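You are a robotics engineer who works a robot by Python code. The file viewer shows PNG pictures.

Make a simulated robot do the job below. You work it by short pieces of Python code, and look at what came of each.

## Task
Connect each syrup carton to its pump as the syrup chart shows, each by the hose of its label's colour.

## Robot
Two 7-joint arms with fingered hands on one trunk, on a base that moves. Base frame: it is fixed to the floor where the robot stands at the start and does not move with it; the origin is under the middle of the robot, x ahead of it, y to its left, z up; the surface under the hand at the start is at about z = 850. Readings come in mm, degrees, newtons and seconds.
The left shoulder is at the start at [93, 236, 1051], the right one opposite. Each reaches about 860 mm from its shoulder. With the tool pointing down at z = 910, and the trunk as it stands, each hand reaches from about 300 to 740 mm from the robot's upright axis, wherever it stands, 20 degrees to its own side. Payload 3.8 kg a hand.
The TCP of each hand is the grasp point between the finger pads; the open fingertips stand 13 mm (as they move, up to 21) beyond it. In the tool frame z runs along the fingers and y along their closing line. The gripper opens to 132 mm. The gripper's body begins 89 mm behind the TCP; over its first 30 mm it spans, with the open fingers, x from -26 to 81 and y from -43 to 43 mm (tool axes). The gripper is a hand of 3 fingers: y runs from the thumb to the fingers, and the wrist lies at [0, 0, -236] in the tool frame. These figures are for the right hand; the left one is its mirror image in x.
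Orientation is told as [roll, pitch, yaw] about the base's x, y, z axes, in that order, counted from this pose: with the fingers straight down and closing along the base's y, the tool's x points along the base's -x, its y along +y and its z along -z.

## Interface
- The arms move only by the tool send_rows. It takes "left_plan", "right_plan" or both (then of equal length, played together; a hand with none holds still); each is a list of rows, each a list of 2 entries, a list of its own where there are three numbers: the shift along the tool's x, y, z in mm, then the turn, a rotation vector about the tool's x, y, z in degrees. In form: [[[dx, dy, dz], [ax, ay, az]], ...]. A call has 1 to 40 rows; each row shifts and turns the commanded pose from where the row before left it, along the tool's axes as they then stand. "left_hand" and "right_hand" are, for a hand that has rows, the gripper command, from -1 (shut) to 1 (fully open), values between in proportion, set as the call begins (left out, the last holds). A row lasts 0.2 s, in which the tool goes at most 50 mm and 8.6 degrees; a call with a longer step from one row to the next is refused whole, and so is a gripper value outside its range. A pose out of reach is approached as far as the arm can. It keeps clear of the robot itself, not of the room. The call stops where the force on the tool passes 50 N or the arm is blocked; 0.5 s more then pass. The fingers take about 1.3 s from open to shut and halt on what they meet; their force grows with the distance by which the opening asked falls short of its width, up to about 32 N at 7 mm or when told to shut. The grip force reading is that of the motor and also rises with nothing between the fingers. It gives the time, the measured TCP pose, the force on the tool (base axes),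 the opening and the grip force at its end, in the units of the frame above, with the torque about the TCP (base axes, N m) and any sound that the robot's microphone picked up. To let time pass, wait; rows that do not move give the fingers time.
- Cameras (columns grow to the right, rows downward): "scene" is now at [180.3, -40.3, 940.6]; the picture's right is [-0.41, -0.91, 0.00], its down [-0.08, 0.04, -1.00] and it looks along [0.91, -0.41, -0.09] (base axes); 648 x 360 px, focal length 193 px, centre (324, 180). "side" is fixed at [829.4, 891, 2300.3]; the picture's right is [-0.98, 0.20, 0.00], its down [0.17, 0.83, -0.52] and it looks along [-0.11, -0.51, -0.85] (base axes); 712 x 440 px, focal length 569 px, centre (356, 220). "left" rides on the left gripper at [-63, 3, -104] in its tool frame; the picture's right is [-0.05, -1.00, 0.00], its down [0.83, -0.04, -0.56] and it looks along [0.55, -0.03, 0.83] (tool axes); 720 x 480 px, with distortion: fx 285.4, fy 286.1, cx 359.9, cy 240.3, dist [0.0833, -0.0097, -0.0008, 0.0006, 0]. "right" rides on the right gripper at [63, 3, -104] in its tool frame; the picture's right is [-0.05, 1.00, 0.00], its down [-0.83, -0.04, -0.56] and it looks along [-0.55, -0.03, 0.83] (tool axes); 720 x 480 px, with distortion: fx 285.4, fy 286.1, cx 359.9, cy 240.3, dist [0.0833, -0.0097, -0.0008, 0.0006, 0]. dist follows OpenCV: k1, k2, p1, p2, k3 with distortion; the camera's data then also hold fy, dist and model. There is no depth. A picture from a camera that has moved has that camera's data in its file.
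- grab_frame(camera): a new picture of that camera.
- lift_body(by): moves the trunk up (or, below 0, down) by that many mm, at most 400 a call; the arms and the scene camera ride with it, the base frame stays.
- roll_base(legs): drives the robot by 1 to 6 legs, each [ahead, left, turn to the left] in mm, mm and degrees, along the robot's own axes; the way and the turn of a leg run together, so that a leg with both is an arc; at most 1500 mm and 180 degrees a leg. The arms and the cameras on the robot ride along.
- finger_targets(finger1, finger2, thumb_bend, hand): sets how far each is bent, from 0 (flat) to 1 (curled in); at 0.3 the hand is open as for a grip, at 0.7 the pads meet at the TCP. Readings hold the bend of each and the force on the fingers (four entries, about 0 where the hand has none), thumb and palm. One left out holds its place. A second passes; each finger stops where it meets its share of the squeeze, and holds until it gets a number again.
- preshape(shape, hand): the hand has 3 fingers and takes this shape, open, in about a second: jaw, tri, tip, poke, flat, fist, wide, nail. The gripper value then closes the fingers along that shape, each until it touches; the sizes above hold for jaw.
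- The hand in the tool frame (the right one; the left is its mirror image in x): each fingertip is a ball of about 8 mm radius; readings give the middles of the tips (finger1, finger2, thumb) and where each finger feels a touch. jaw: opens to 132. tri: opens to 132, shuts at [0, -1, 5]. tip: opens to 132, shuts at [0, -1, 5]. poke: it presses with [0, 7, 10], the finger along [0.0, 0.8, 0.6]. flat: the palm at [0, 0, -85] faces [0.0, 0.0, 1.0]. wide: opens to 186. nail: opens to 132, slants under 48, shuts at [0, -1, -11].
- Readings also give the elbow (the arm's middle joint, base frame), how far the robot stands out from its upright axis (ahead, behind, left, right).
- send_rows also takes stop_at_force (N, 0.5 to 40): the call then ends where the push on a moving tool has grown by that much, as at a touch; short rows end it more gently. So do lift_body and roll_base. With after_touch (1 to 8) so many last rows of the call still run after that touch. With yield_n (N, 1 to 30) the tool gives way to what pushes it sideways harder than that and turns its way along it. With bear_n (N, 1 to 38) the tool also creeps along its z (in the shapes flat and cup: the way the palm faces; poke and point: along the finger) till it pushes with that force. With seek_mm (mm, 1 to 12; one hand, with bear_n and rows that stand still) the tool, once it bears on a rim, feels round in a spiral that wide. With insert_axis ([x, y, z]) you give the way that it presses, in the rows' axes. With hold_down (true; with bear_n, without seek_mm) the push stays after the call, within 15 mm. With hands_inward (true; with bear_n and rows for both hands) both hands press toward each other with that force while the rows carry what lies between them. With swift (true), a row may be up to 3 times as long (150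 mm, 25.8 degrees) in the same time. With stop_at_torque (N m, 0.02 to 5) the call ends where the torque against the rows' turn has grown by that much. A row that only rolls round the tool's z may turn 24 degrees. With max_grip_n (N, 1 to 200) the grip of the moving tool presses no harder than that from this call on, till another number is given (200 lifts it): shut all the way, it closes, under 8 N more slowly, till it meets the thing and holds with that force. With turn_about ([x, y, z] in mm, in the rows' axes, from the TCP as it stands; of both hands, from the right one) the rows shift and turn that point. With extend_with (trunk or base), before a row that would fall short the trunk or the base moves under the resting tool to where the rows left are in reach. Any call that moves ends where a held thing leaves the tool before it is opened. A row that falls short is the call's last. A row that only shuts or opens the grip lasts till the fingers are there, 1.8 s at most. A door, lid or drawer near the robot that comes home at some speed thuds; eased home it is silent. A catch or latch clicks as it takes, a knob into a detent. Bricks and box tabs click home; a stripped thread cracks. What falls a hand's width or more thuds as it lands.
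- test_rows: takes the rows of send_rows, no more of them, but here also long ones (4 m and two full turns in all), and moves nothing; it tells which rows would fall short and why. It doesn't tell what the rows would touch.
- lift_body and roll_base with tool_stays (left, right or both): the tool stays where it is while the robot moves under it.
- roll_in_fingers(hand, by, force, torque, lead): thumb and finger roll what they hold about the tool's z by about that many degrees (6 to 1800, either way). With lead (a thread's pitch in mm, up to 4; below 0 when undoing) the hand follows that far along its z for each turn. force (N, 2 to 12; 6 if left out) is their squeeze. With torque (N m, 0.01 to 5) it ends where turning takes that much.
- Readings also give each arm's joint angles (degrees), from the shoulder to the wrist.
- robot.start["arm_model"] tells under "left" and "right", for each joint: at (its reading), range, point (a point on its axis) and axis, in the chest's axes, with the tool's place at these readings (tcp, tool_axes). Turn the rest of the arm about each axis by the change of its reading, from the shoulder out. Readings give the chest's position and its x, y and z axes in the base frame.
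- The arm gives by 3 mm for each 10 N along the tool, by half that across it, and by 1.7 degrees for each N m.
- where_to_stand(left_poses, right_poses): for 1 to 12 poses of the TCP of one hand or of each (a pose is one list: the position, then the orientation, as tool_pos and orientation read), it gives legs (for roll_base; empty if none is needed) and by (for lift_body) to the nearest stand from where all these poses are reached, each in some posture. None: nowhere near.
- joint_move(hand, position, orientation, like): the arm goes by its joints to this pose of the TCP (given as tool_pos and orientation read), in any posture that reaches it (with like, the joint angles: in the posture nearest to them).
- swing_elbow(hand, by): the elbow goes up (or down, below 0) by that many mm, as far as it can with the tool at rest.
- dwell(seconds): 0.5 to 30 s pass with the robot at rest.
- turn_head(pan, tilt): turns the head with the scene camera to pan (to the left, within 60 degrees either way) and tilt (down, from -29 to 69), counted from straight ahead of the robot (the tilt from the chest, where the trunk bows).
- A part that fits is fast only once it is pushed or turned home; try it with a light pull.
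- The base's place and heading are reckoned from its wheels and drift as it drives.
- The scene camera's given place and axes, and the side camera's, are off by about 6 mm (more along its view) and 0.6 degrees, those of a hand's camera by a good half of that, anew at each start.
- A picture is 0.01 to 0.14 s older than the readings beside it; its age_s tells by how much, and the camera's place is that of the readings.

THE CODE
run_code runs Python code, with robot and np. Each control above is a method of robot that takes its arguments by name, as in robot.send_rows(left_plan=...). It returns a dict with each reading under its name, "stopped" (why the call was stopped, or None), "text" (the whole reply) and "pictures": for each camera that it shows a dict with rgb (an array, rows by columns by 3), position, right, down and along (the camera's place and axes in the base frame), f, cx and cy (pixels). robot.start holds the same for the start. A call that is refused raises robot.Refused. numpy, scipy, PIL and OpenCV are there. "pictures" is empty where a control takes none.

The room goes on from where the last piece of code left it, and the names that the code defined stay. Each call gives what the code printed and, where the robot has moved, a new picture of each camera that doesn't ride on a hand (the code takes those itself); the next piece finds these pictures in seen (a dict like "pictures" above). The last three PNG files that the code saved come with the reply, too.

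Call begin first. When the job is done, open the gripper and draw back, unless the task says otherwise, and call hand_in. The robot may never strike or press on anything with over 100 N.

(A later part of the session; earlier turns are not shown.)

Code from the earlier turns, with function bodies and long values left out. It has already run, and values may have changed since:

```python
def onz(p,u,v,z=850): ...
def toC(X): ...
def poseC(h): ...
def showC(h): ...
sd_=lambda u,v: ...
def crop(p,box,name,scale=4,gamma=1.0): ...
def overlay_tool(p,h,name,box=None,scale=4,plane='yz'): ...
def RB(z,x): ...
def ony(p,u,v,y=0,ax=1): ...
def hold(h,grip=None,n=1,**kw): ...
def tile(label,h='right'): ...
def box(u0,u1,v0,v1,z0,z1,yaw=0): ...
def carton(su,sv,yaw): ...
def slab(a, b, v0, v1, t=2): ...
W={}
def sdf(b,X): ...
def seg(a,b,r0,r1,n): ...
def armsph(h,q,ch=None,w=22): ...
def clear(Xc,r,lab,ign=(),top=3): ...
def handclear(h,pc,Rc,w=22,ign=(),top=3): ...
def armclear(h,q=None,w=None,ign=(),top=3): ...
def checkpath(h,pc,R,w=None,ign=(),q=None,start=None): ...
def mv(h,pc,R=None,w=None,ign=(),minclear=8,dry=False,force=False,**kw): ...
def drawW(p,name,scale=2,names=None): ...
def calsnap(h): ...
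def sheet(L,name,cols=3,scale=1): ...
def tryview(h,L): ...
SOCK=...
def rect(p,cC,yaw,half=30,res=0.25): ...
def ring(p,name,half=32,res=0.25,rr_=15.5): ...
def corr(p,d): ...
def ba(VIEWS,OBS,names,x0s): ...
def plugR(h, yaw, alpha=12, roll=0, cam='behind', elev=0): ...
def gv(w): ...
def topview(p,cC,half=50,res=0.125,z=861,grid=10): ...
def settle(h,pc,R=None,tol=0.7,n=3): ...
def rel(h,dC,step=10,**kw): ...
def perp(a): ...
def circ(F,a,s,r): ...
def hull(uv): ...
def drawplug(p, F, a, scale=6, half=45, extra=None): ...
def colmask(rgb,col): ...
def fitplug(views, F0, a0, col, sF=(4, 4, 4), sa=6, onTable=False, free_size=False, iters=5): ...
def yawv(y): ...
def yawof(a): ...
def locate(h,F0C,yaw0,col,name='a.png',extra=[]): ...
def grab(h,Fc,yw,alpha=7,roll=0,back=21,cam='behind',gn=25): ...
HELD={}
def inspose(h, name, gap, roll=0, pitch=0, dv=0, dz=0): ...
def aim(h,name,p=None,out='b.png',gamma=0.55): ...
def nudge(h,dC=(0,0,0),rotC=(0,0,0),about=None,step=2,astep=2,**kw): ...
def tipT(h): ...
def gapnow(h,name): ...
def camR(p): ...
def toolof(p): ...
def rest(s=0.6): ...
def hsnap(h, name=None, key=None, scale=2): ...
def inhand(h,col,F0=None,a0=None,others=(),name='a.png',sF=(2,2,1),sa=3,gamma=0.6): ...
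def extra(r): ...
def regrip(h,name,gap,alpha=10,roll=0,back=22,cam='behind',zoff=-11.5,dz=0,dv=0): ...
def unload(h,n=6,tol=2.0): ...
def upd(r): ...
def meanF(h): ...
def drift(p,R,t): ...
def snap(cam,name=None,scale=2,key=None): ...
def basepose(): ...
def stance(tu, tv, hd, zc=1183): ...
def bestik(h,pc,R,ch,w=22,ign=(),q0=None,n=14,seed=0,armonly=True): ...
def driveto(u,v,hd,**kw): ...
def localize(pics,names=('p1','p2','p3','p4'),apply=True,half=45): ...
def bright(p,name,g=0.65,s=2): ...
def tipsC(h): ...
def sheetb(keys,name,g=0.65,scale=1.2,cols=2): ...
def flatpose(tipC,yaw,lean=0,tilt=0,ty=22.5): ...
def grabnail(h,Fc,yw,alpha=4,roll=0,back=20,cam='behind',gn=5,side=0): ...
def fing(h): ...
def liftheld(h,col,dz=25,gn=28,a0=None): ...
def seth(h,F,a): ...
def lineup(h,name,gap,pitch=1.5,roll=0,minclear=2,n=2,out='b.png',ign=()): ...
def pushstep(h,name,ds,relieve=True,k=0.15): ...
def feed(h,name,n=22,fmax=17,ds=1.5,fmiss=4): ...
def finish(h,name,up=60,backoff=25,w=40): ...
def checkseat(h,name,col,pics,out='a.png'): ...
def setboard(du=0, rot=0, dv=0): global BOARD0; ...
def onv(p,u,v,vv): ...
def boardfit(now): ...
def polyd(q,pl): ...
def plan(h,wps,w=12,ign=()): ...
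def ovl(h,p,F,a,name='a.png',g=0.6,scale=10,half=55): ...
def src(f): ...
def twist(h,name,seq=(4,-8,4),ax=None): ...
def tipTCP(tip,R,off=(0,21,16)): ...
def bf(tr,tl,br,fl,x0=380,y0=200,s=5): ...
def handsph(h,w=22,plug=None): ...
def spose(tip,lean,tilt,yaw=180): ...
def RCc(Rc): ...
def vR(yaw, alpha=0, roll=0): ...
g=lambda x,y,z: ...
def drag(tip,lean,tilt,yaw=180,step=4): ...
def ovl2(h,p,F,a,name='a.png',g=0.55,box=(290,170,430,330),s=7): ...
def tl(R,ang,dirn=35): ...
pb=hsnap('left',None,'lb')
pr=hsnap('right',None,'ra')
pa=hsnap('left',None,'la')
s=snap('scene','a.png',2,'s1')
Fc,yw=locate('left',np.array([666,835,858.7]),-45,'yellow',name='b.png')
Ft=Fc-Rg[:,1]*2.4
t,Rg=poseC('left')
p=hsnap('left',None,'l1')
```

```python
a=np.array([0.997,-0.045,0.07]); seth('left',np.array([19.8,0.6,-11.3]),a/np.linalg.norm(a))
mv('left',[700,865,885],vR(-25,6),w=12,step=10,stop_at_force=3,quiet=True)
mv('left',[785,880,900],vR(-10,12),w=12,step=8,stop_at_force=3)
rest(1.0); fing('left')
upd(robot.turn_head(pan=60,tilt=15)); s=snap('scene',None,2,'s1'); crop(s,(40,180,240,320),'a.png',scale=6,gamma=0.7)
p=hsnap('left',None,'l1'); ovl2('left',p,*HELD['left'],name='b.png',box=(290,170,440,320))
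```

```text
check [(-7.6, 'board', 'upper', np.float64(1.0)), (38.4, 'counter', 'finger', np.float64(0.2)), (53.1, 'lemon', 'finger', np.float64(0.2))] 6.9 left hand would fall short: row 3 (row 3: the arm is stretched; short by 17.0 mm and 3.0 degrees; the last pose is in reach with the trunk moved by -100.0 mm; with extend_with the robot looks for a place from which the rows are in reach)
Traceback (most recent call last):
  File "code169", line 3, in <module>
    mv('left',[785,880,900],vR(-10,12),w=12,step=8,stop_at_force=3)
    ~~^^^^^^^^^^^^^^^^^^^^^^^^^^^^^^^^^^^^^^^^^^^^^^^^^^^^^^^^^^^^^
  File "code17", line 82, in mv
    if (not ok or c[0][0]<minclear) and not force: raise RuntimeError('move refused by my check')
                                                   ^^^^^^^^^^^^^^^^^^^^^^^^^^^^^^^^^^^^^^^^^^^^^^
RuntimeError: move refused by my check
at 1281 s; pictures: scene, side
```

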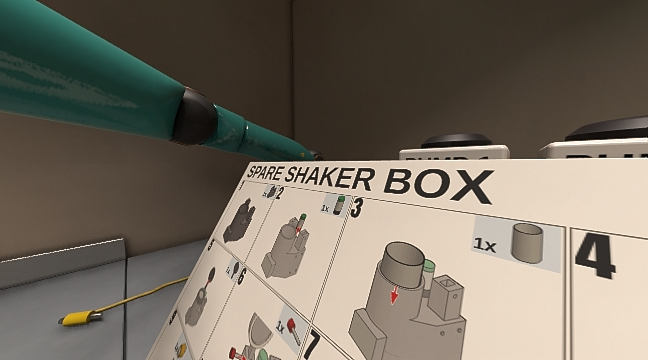

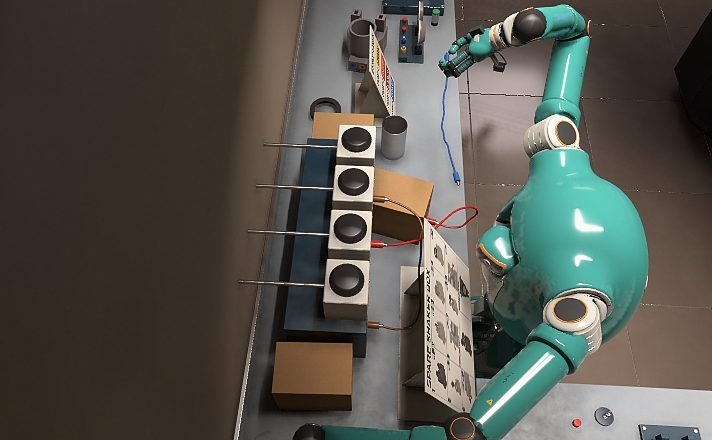

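```python
mv('left',[770,885,1050],vR(-10,28),w=12,step=8,stop_at_force=3)
rest(1.0); fing('left')
upd(robot.turn_head(pan=60,tilt=15)); s=snap('scene',None,2,'s1'); crop(s,(40,180,240,320),'a.png',scale=6,gamma=0.7)
p=hsnap('left',None,'l1'); ovl2('left',p,*HELD['left'],name='b.png',box=(290,170,440,320))
```

```text
check [(49.0, 'counter', 'finger', np.float64(0.08)), (52.6, 'lemon', 'finger', np.float64(0.08)), (90.7, 'board', 'fore', np.float64(0.08))] 0.2 
left C [ 772.4  889.  1050.4] ori [  0.1  28.  170.4] F [ 0.5  0.9 -0.7] w 12.0 gf 19.8 q [ 85.2  76.  -75.2  56.2 -75.9  64.3  80.1] elbC [ 366.1  881.7 1248.4]
  tips [[-12.0, 12.7, -11.8], [12.3, 12.4, -11.6], [0.8, -16.1, -11.8]] ff [8.9, 9.0, 0.1, 0.0, 17.9, 0.0] touch [[-9.6, 7.7, -12.0], [11.0, 6.2, -11.0], [0.1, -9.6, -12.0]] w 12.0 gf 20.1 M [-0.02, -0.01, -0.01]
at 1291 s; pictures: scene, side, a.png, b.png
```

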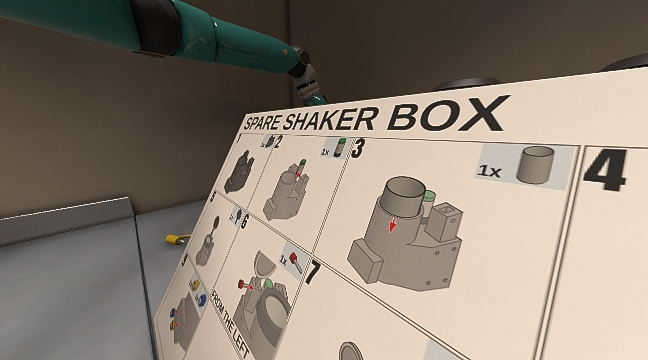

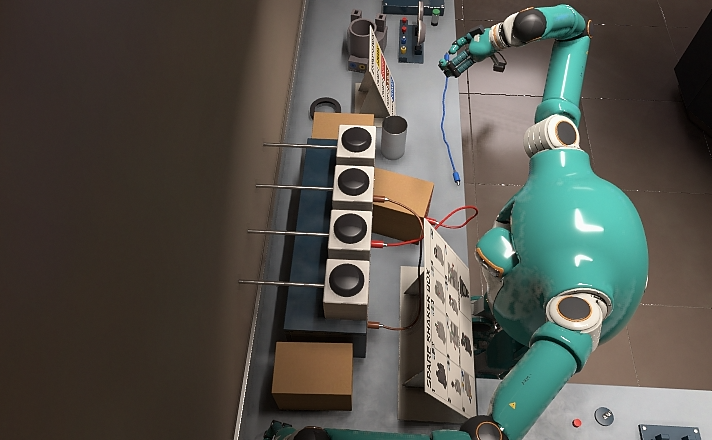

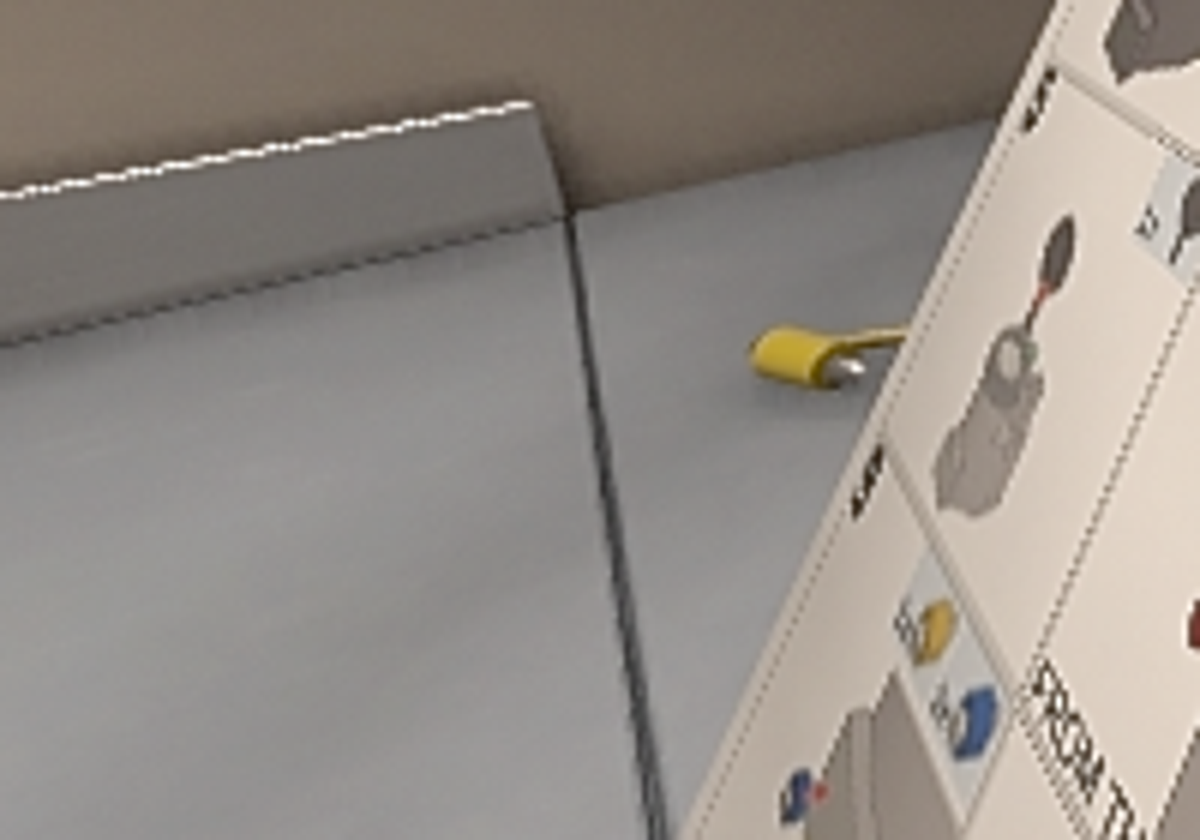

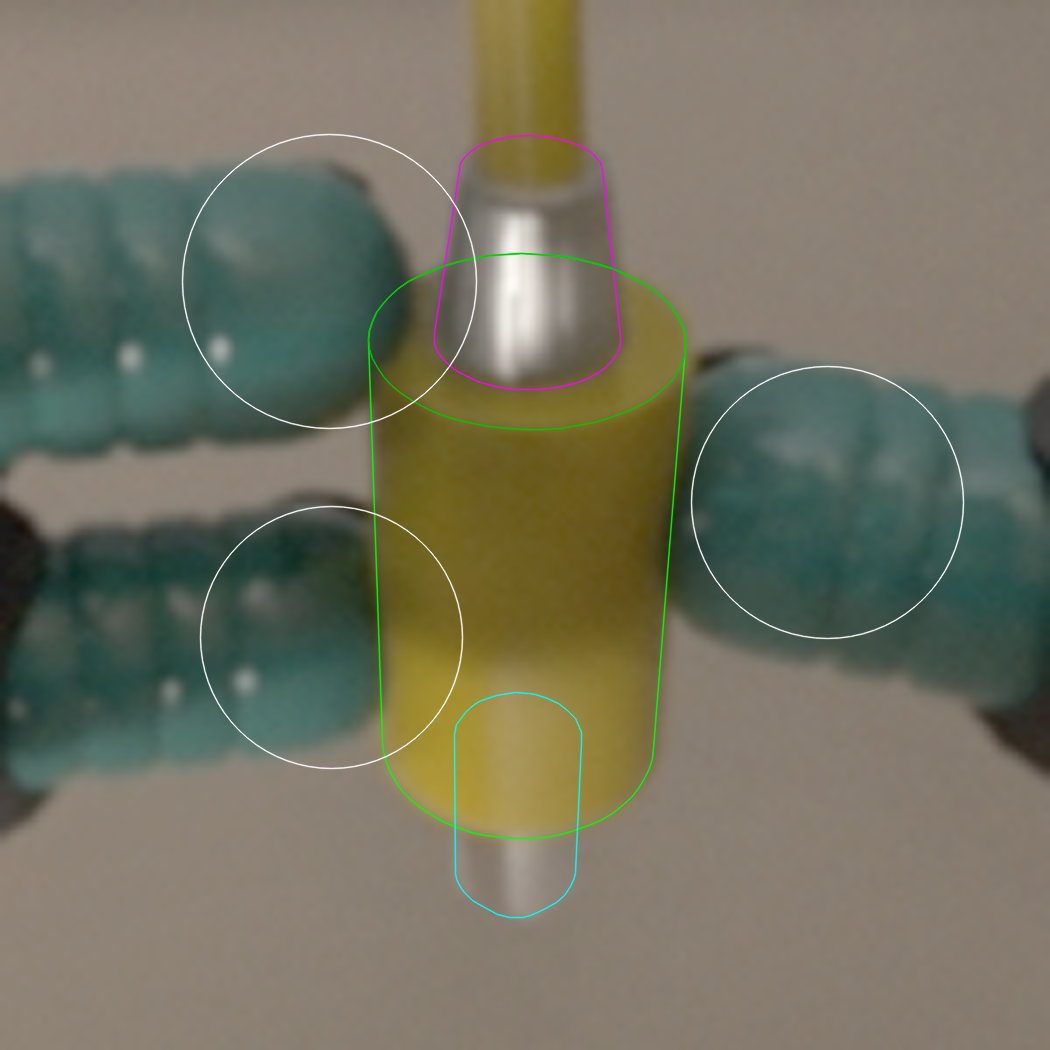

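```python
upd(robot.turn_head(pan=20,tilt=0))
wps=[([640,860,1000],vR(-35,8)),([565,790,950],vR(-30,5)),([552,715,905],vR(-12,5)),inspose('left','lemon',32,0,1)]
plan('left',wps)
for pc,R in wps[:2]: mv('left',pc,R,w=12,step=12,astep=4,stop_at_force=3)
rest(0.5); p1_=hsnap('left',None,'c1'); bright(p1_,'a.png')
```

```text
[ 640  860 1000] ([(67.9, 'lemon', 'finger', np.float64(1.0)), (103.7, 'wall', 'thumb', np.float64(0.11)), (136.8, 'board', 'upper', np.float64(0.11))], np.float64(0.3), array([ 82.2,  86.4, -78.1,  79.1, -74.5,  77.5,  66.5]))
[565 790 950] ([(28.3, 'lemon', 'finger', np.float64(0.71)), (78.4, 'board', 'cam', np.float64(1.0)), (101.9, 'counter', 'finger', np.float64(1.0))], np.float64(0.0), array([ 79. ,  92.3, -81. , 105.9, -81.5,  70.1,  91.7]))
[552 715 905] ([(21.9, 'board', 'fore', np.float64(1.0)), (29.4, 'lemon', 'palm', np.float64(0.8)), (49.4, 'shelfL', 'finger', np.float64(1.0))], np.float64(0.0), array([ 78.2,  84.3, -83.5, 114.6, -92.1,  67.1, 127.8]))
[555. 689. 886.] ([(8.0, 'board', 'fore', np.float64(1.0)), (19.9, 'shelfL', 'finger', np.float64(1.0)), (28.6, 'ribL', 'cam', np.float64(1.0))], np.float64(0.0), array([ 77.9,  79. , -84.4, 114.5, -96.2,  67.5, 144.2]))
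  check [(67.9, 'lemon', 'finger', np.float64(1.0)), (103.7, 'wall', 'thumb', np.float64(0.11)), (136.8, 'board', 'upper', np.float64(0.11))] 0.3 
left C [639.8 857.4 999. ] ori [ -0.    8.4 145.1] F [ 0.2  0.3 -0.5] w 11.8 gf 19.6 q [ 82.9  86.3 -79.5  79.3 -74.2  76.5  66.8] elbC [ 316.2  910.9 1256.2]
  check [(27.9, 'lemon', 'finger', np.float64(0.71)), (78.4, 'board', 'cam', np.float64(1.0)), (101.9, 'counter', 'finger', np.float64(1.0))] 0.0 
left C [563.3 791.  952. ] ori [ -0.1   4.9 150. ] F [-0.4 -0.5 -0.5] w 11.8 gf 20.1 q [ 79.3  92.4 -81.1 106.1 -81.4  70.3  91.7] elbC [ 286.5  927.6 1256.1]
at 1305 s; pictures: scene, side, a.png
```

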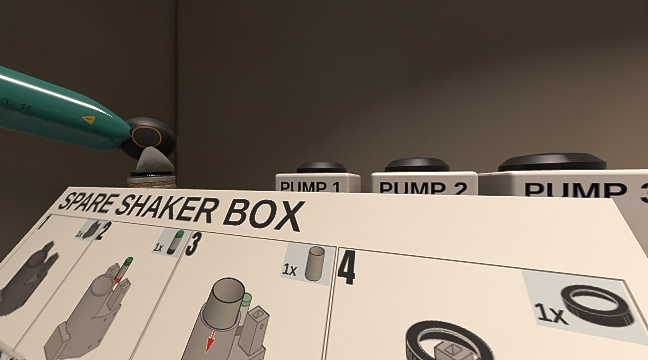

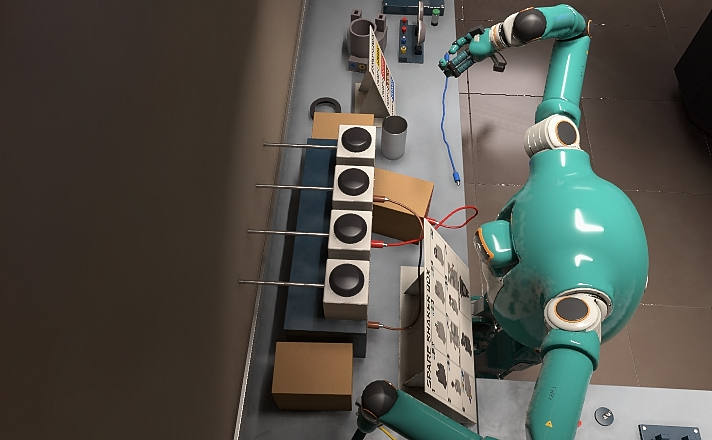

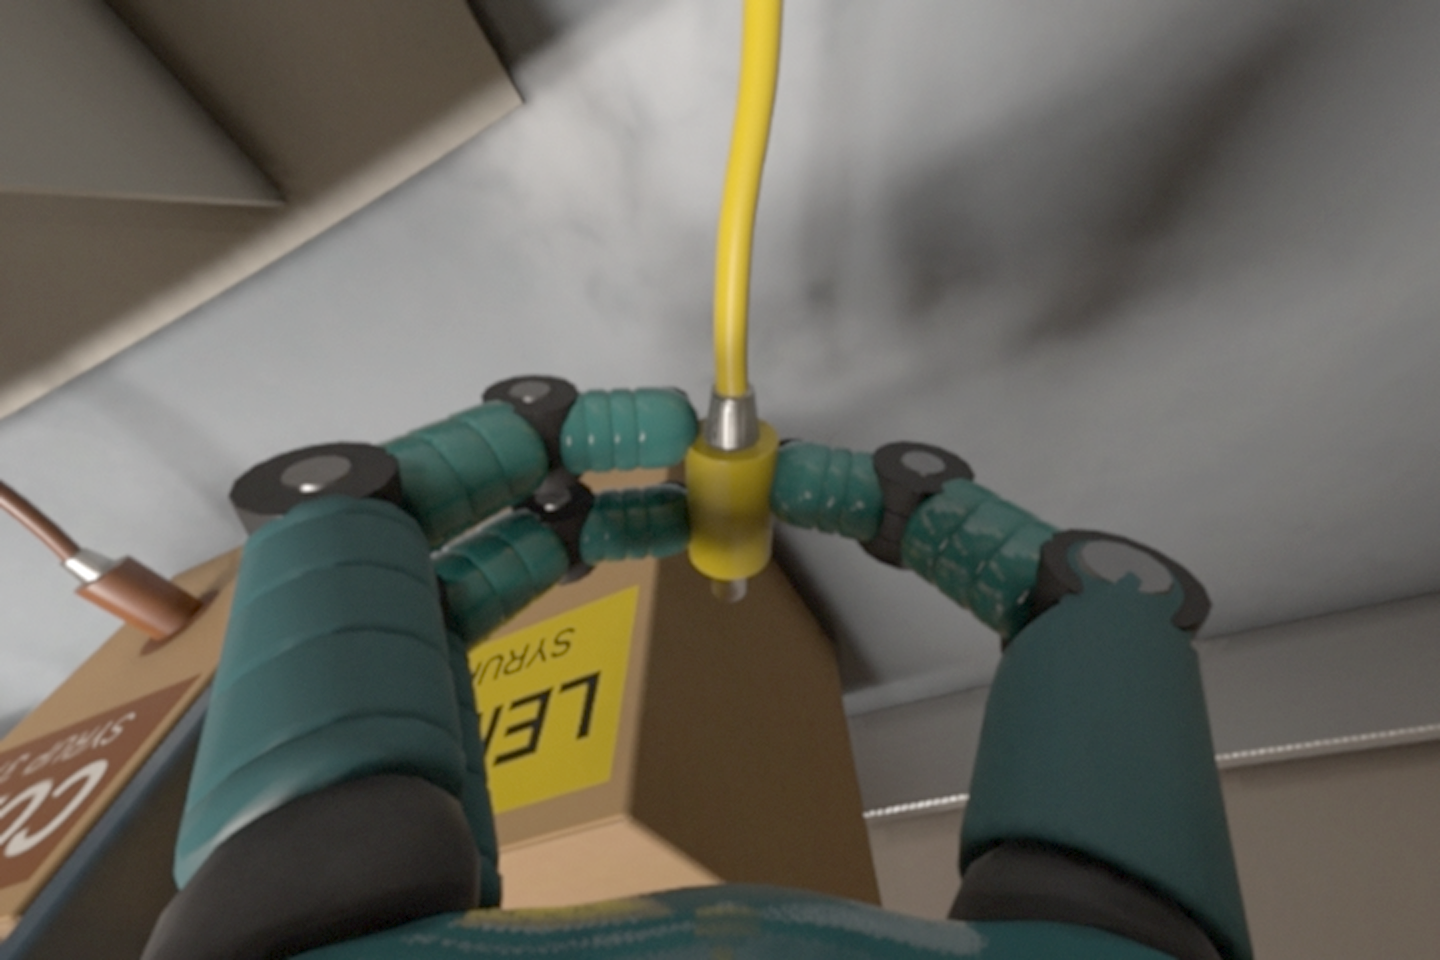

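```python
upd(robot.swing_elbow(hand='left',by=55)); showC('left')
wps=[([552,715,905],vR(-12,5)),inspose('left','lemon',30,0,1)]
plan('left',wps+[inspose('left','lemon',0,0,1)])
for pc,R in wps: mv('left',pc,R,w=12,step=8,astep=3,stop_at_force=3)
rest(0.6); p=hsnap('left',None,'c2'); bright(p,'a.png'); print(armclear('left'))
r=ring(p,'lemon'); print(r['X'],r['r'],r['inl'],r['con'], toC(np.array(onz(p,r['uv'][0],r['uv'][1],899.4)).ravel()))
print(aim('left','lemon',p))
```

```text
left C [563.1 791.5 952.2] ori [  0.1   4.7 149.9] F [-0.3 -0.1  0.4] w 10.7 gf 20.0 q [ 115.3   89.  -126.7  105.2  -72.6   57.5   88.2] elbC [ 297.4  904.6 1318.4]
[552 715 905] ([(29.8, 'lemon', 'palm', np.float64(0.83)), (39.3, 'board', 'fore', np.float64(1.0)), (49.4, 'shelfL', 'finger', np.float64(1.0))], np.float64(0.1), array([ 113.5,   78.7, -129.6,  113.8,  -82.3,   47.9,  126.7]))
[557. 689. 886.] ([(19.2, 'shelfL', 'finger', np.float64(1.0)), (29.3, 'lemon', 'palm', np.float64(1.0)), (29.6, 'cola', 'finger', np.float64(1.0))], np.float64(0.1), array([ 112. ,   72.2, -129.8,  113.2,  -85.1,   45.4,  144.1]))
[587. 689. 886.] ([(-0.6, 'lemon', 'palm', np.float64(1.0)), (17.5, 'shelfL', 'finger', np.float64(0.5)), (27.5, 'cola', 'finger', np.float64(0.5))], np.float64(0.1), array([ 110.2,   69.3, -127.7,  106.3,  -80.2,   46.2,  138.7]))
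  check [(29.8, 'lemon', 'palm', np.float64(0.83)), (39.3, 'board', 'fore', np.float64(1.0)), (49.4, 'shelfL', 'finger', np.float64(1.0))] 0.1 
left C [554.9 714.  903.3] ori [ -0.3   5.3 167.9] F [ 0.3  0.2 -0.2] w 11.3 gf 19.5 q [ 109.3   80.3 -123.2  114.2  -85.1   50.9  128.2] elbC [ 345.4  883.6 1306. ]
  check [(19.1, 'shelfL', 'finger', np.float64(1.0)), (28.8, 'lemon', 'palm', np.float64(0.5)), (29.6, 'cola', 'finger', np.float64(1.0))] 0.0 
left C [556.2 692.  886.7] ori [ -0.2   5.  178.6] F [0.5 0.4 0.5] w 11.2 gf 19.7 q [ 108.8   74.9 -124.3  114.   -87.2   48.8  144.6] elbC [ 370.   862.3 1306. ]
[(21.3, 'shelfL', 'finger'), (30.3, 'ribL', 'cam'), (30.5, 'lemon', 'palm')]
[606.1 684.9 900. ] 14.887016401582345 0.9305555555555556 45.848629499245895 [606.8 684.9 899.4]
ring X [606.1 684.9 900. ] r 14.81 inl 0.93; socket-tip: along 17.4 left -5.5 up -0.0; plug yaw err 0.2 pitch 1.0
(np.float64(17.400926789878913), np.float64(-5.513583146367379), np.float64(-0.04524546722814193))
at 1314 s; pictures: scene, side, a.png, b.png
```

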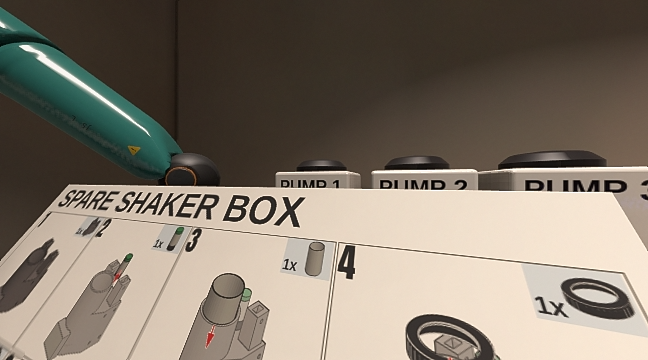

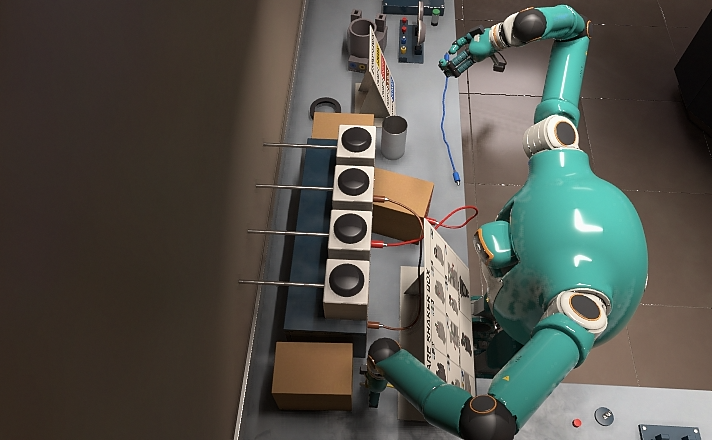

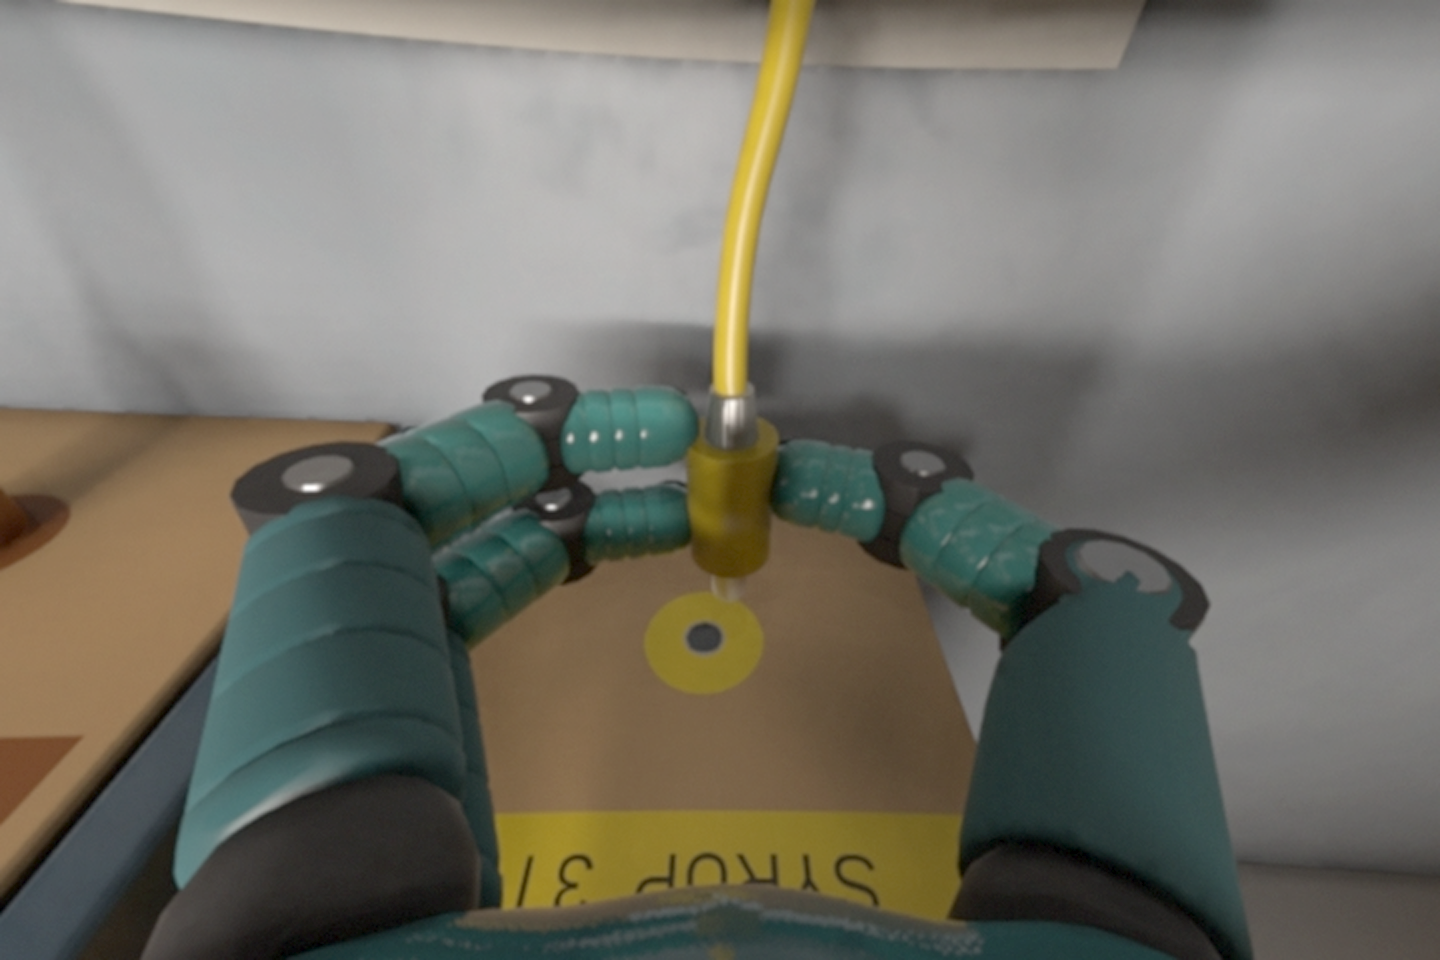

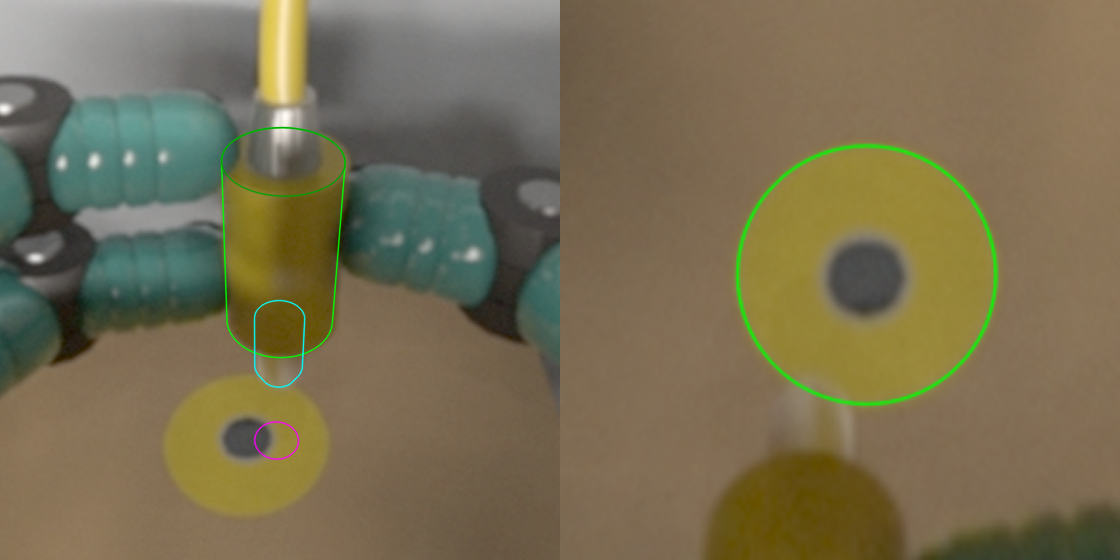

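```python
A=g(502,813,940); B=g(958,814,940); print(A,B,np.degrees(np.arctan2(-(B[0]-A[0]),B[1]-A[1])))
A=g(10,410,850); B=g(380,424,850); print('cola foot',A,B,np.degrees(np.arctan2(-(B[0]-A[0]),B[1]-A[1])))
```

```text
[605.6 647.4 940. ] [603.1 734.6 940. ] 1.6422043893982383
cola foot [577.2 502.5 850. ] [577.7 592.7 850. ] -0.31760084629865204
at 1314 s; pictures: none, as the robot has not moved
```

```python
SOCK['lemon']=(np.array([606.5,684.9,899.5]),1.6)
W['lemon']=carton(606.5,686.5,1.6) if False else W['lemon']
lineup('left','lemon',20,pitch=1.5)
print(armclear('left'))
res=feed('left','lemon',n=8,fmax=7); print(res)
p=hsnap('left',None,'c4'); crop(p,(295,175,435,335),'a.png',scale=6,gamma=0.7)
```

```text
ring X [606.5 684.9 900.1] r 14.85 inl 0.90; socket-tip: along 6.8 left 0.3 up -0.2; plug yaw err -0.0 pitch 1.5
[(12.9, 'shelfL', 'finger'), (19.8, 'lemon', 'finger'), (23.1, 'cola', 'finger')]
  gap 19.1 l -0.8 u 0.2 | F -0.2 l 0.4 u -0.3 | w 11.3 M [-0.06, -0.01, -0.01]
  gap 18.1 l 0.8 u -0.6 | F 0.3 l -0.1 u -0.1 | w 11.3 M [0.01, -0.04, -0.05]
  gap 17.1 l 0.3 u -0.4 | F 0.3 l 0.1 u -0.6 | w 11.3 M [0.03, -0.01, 0.0]
  gap 14.3 l 1.4 u -1.0 | F -0.1 l -0.4 u -0.2 | w 11.3 M [0.01, -0.05, -0.02]
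  gap 13.8 l -0.4 u 1.1 | F 0.0 l -0.1 u -0.1 | w 11.3 M [-0.01, -0.03, -0.02]
  gap 12.7 l -0.3 u -0.3 | F 0.1 l 0.4 u -0.1 | w 11.3 M [-0.02, 0.04, -0.03]
  gap 10.9 l 0.9 u 0.8 | F -1.1 l -0.1 u 0.8 | w 11.3 M [0.05, -0.02, 0.02]
  gap 11.6 l 0.4 u 0.7 | F -1.9 l -0.5 u 0.1 | w 11.3 M [0.01, -0.06, -0.05]
None
at 1324 s; pictures: scene, side, b.png, a.png
```

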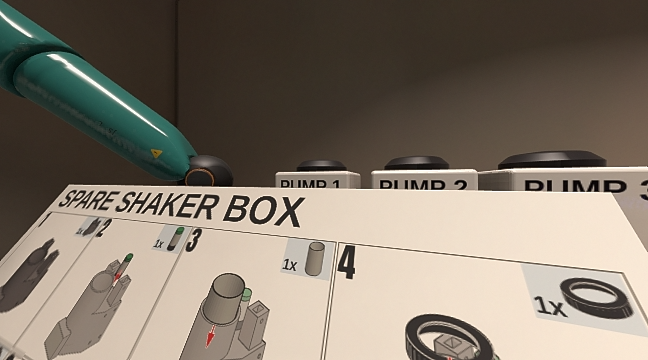

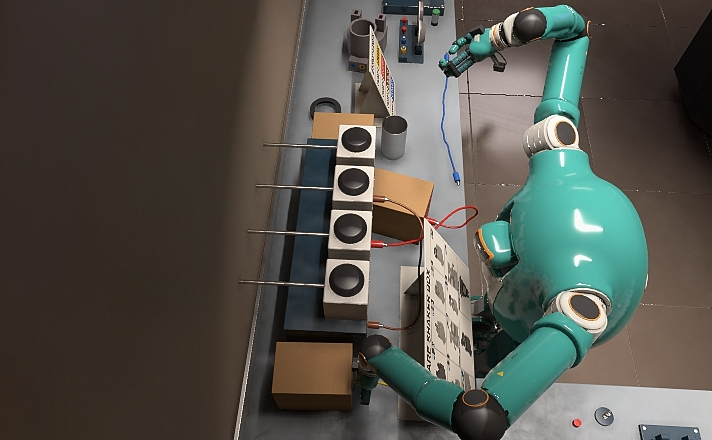

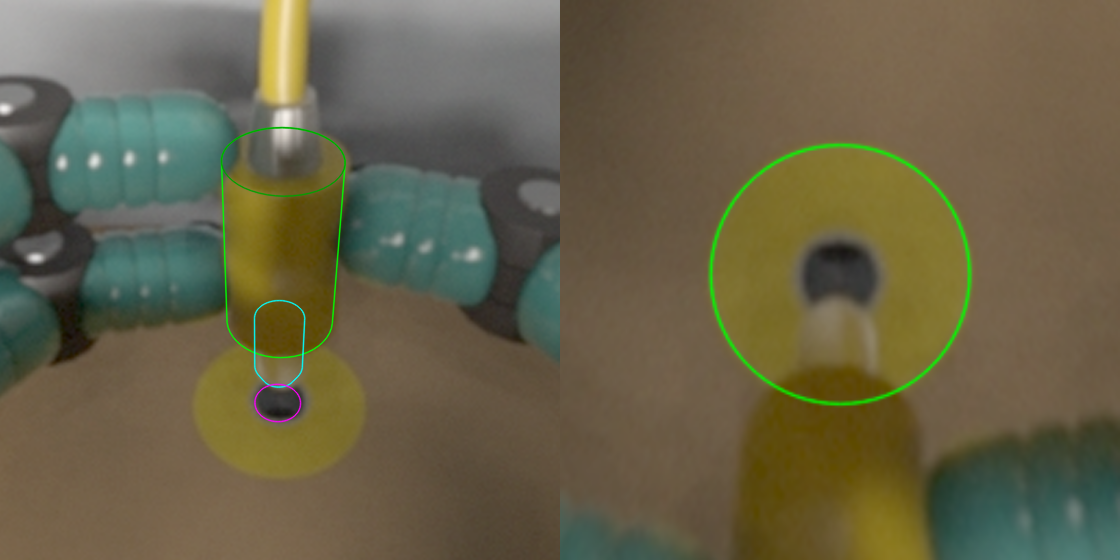

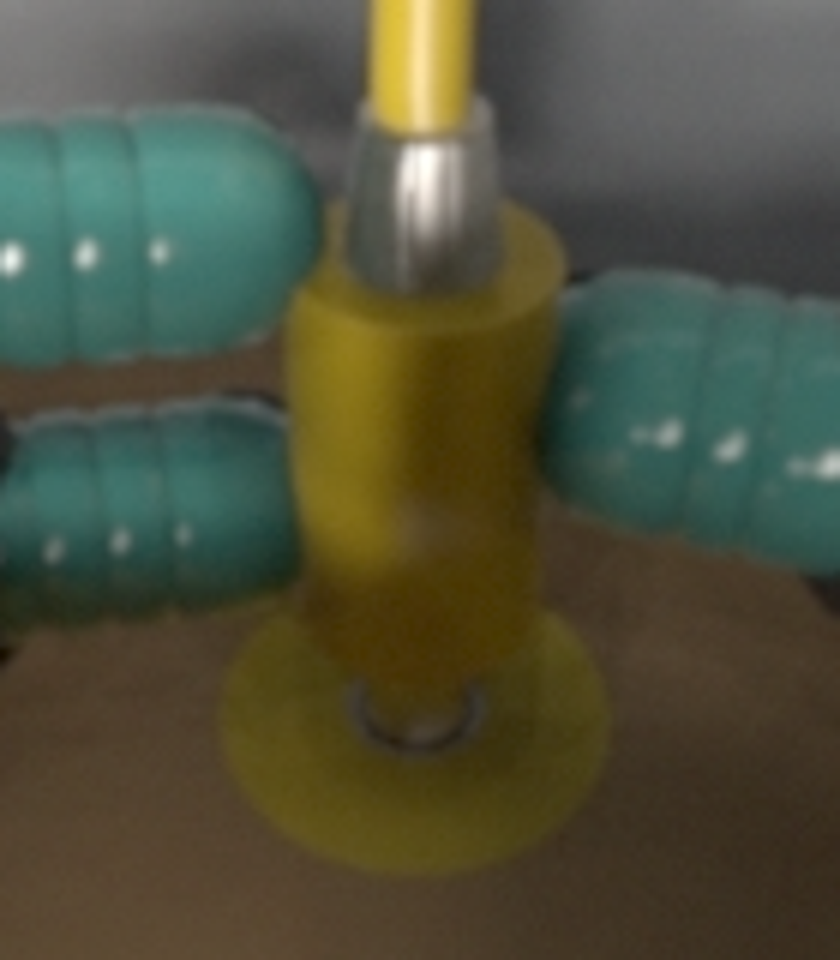

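```python
res=feed('left','lemon',n=2,fmax=8)
hold('left',-1,2,max_grip_n=28); fing('left')
res=feed('left','lemon',n=14,fmax=17); print(res)
if res=='limit': res=twist('left','lemon',seq=(2.5,-5,5,-2.5))
print(res,armclear('left')); fing('left')
p=hsnap('left',None,'c4'); crop(p,(295,175,435,335),'a.png',scale=6,gamma=0.7)
```

```text
gap 10.4 l 0.7 u 0.3 | F -3.4 l 0.1 u -0.4 | w 11.3 M [0.04, -0.07, -0.02]
  gap 7.4 l 1.1 u -1.0 | F -3.1 l 0.2 u 0.5 | w 11.4 M [0.01, -0.1, 0.01]
  tips [[-12.1, 13.6, -12.3], [11.7, 12.2, -11.4], [0.8, -16.0, -12.0]] ff [12.0, 12.3, 0.0, 0.1, 24.6, 0.0] touch [[-10.1, 7.7, -11.6], [10.6, 6.2, -11.1], [-0.1, -9.7, -12.0]] w 11.4 gf 27.6 M [-0.02, -0.1, -0.01]
  gap 7.6 l 1.1 u 0.4 | F -4.7 l 0.5 u 0.7 | w 11.4 M [0.01, -0.06, -0.01]
  gap 5.8 l 0.1 u 0.6 | F -8.9 l -0.2 u 1.1 | w 11.4 M [-0.0, -0.11, -0.01]
  gap 5.4 l -0.1 u 0.5 | F -7.8 l -0.8 u 0.2 | w 11.3 M [0.01, -0.07, -0.02]
  gap 4.1 l 0.2 u -0.3 | F -9.0 l -1.4 u 0.1 | w 11.3 M [0.06, -0.06, -0.03]
  gap 3.7 l 0.1 u 0.1 | F -10.8 l -1.2 u 1.2 | w 11.3 M [0.03, -0.15, -0.01]
  gap 4.1 l -0.5 u 0.3 | F -13.2 l -0.3 u 2.0 | w 11.3 M [0.01, -0.17, -0.01]
HEARD: snap
  gap 0.9 l 0.4 u -1.5 | F -9.5 l -1.1 u 0.2 | w 10.9 M [-0.02, -0.12, -0.03]
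SNAP
snap
snap [(-2.5, 'lemon', 'finger'), (14.0, 'shelfL', 'finger'), (24.0, 'cola', 'finger')]
  tips [[-12.1, 13.6, -12.3], [11.9, 11.6, -9.9], [0.0, -15.2, -12.5]] ff [13.1, 13.8, 0.1, 0.0, 24.6, 0.0] touch [[-10.3, 7.8, -11.8], [11.5, 6.8, -9.8], [0.0, -9.6, -12.4]] w 10.9 gf 28.0 M [-0.02, -0.12, -0.03]
at 1335 s; pictures: scene, side, a.png
```

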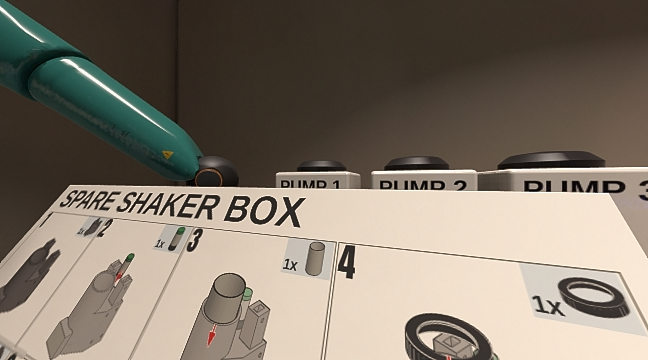

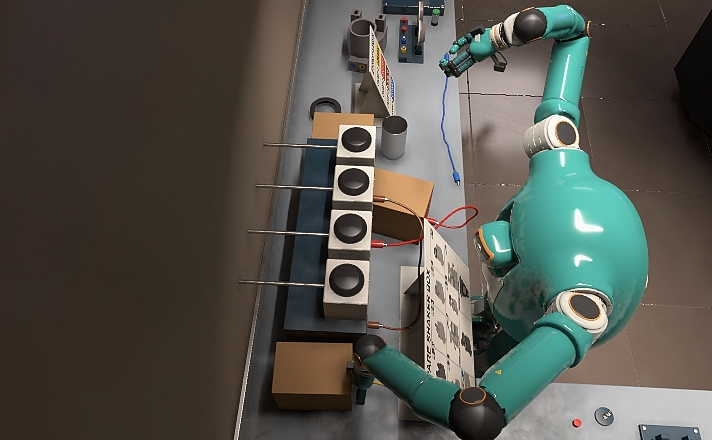

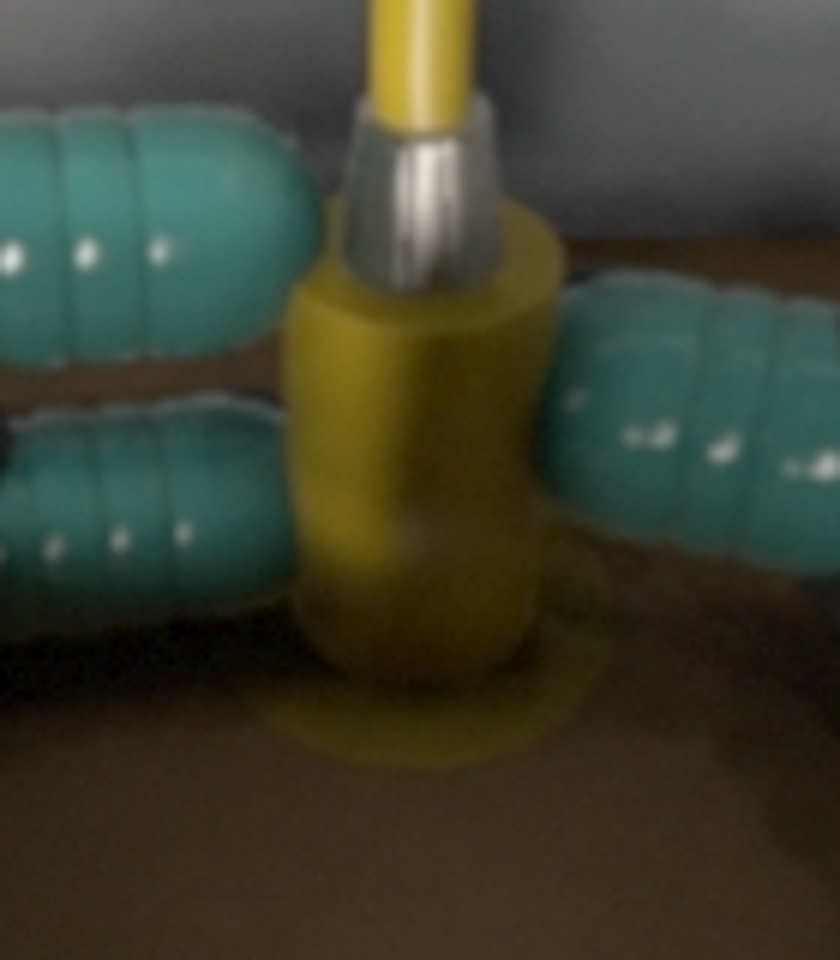

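```python
pushstep('left','lemon',1.0)
unload('left')
hold('left',gv(30),5)
nudge('left',(-8,1,3),step=3,quiet=True,stop_at_force=4)
nudge('left',(-10,3,32),step=5,quiet=True,stop_at_force=4)
rest(0.5); showC('left'); print(armclear('left'))
p=hsnap('left',None,'c5'); crop(p,(280,130,460,330),'a.png',scale=5,gamma=0.7)
mv('left',[562,740,1040],vR(-5,5),w=30,step=15,stop_at_force=4,minclear=6)
mv('left',[560,860,1120],vR(-30,0),w=30,step=25,stop_at_force=4)
mv('left',[400,960,1130],vR(-45,-8),w=30,step=25,stop_at_force=4)
rest(0.6); p=hsnap('left',None,'l1'); bright(p,'b.png',g=0.7)
upd(robot.turn_head(pan=60,tilt=15))
```

```text
gap 0.6 l 0.2 u -1.0 | F -10.5 l -1.9 u 1.6 | w 10.9 M [-0.0, -0.11, -0.02]
unloaded [-0.8  0.  -0.4]
left C [569.  688.  922.4] ori [ -0.3   5.5 179. ] F [-0.6 -0.6 -0.1] w 30.4 gf 0.1 q [ 111.4   75.5 -122.   112.3  -82.6   53.1  141.7] elbC [ 362.2  863.1 1318.1]
[(10.5, 'shelfL', 'finger'), (17.9, 'lemon', 'finger'), (20.5, 'cola', 'finger')]
  check [(17.2, 'board', 'cam', np.float64(0.62)), (17.3, 'shelfL', 'finger', np.float64(0.12)), (19.3, 'lemon', 'finger', np.float64(0.12))] 0.0 
left C [ 566.   740.1 1039.3] ori [  0.1   5.2 175. ] F [ 0.2  0.5 -0.1] w 30.4 gf 0.1 q [ 123.2   88.5 -118.2  109.5  -71.6   70.6  122.8] elbC [ 295.4  897.5 1342.8]
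  check [(39.6, 'board', 'cam', np.float64(0.11)), (55.4, 'lemon', 'finger', np.float64(0.11)), (97.1, 'shelftop', 'finger', np.float64(0.11))] 0.0 
left C [ 560.   861.4 1119.9] ori [  0.1  -0.2 149.9] F [-0.3 -0.1 -0.4] w 30.4 gf 0.0 q [ 124.2   94.5 -112.4   88.2  -67.4   92.    74.6] elbC [ 263.1  910.1 1335.2]
  check [(93.5, 'board', 'finger', np.float64(0.25)), (159.5, 'lemon', 'finger', np.float64(0.08)), (197.3, 'lwall', 'fore', np.float64(1.0))] 0.0 
left C [ 400.4  959.  1133.5] ori [ -0.1  -8.2 135.4] F [-0.2  0.1 -0.3] w 30.4 gf 0.1 q [ 129.1  121.3 -104.8  103.1  -81.2  113.4   52.1] elbC [ 140.   949.6 1272.4]
at 1368 s; pictures: scene, side, a.png, b.png
```

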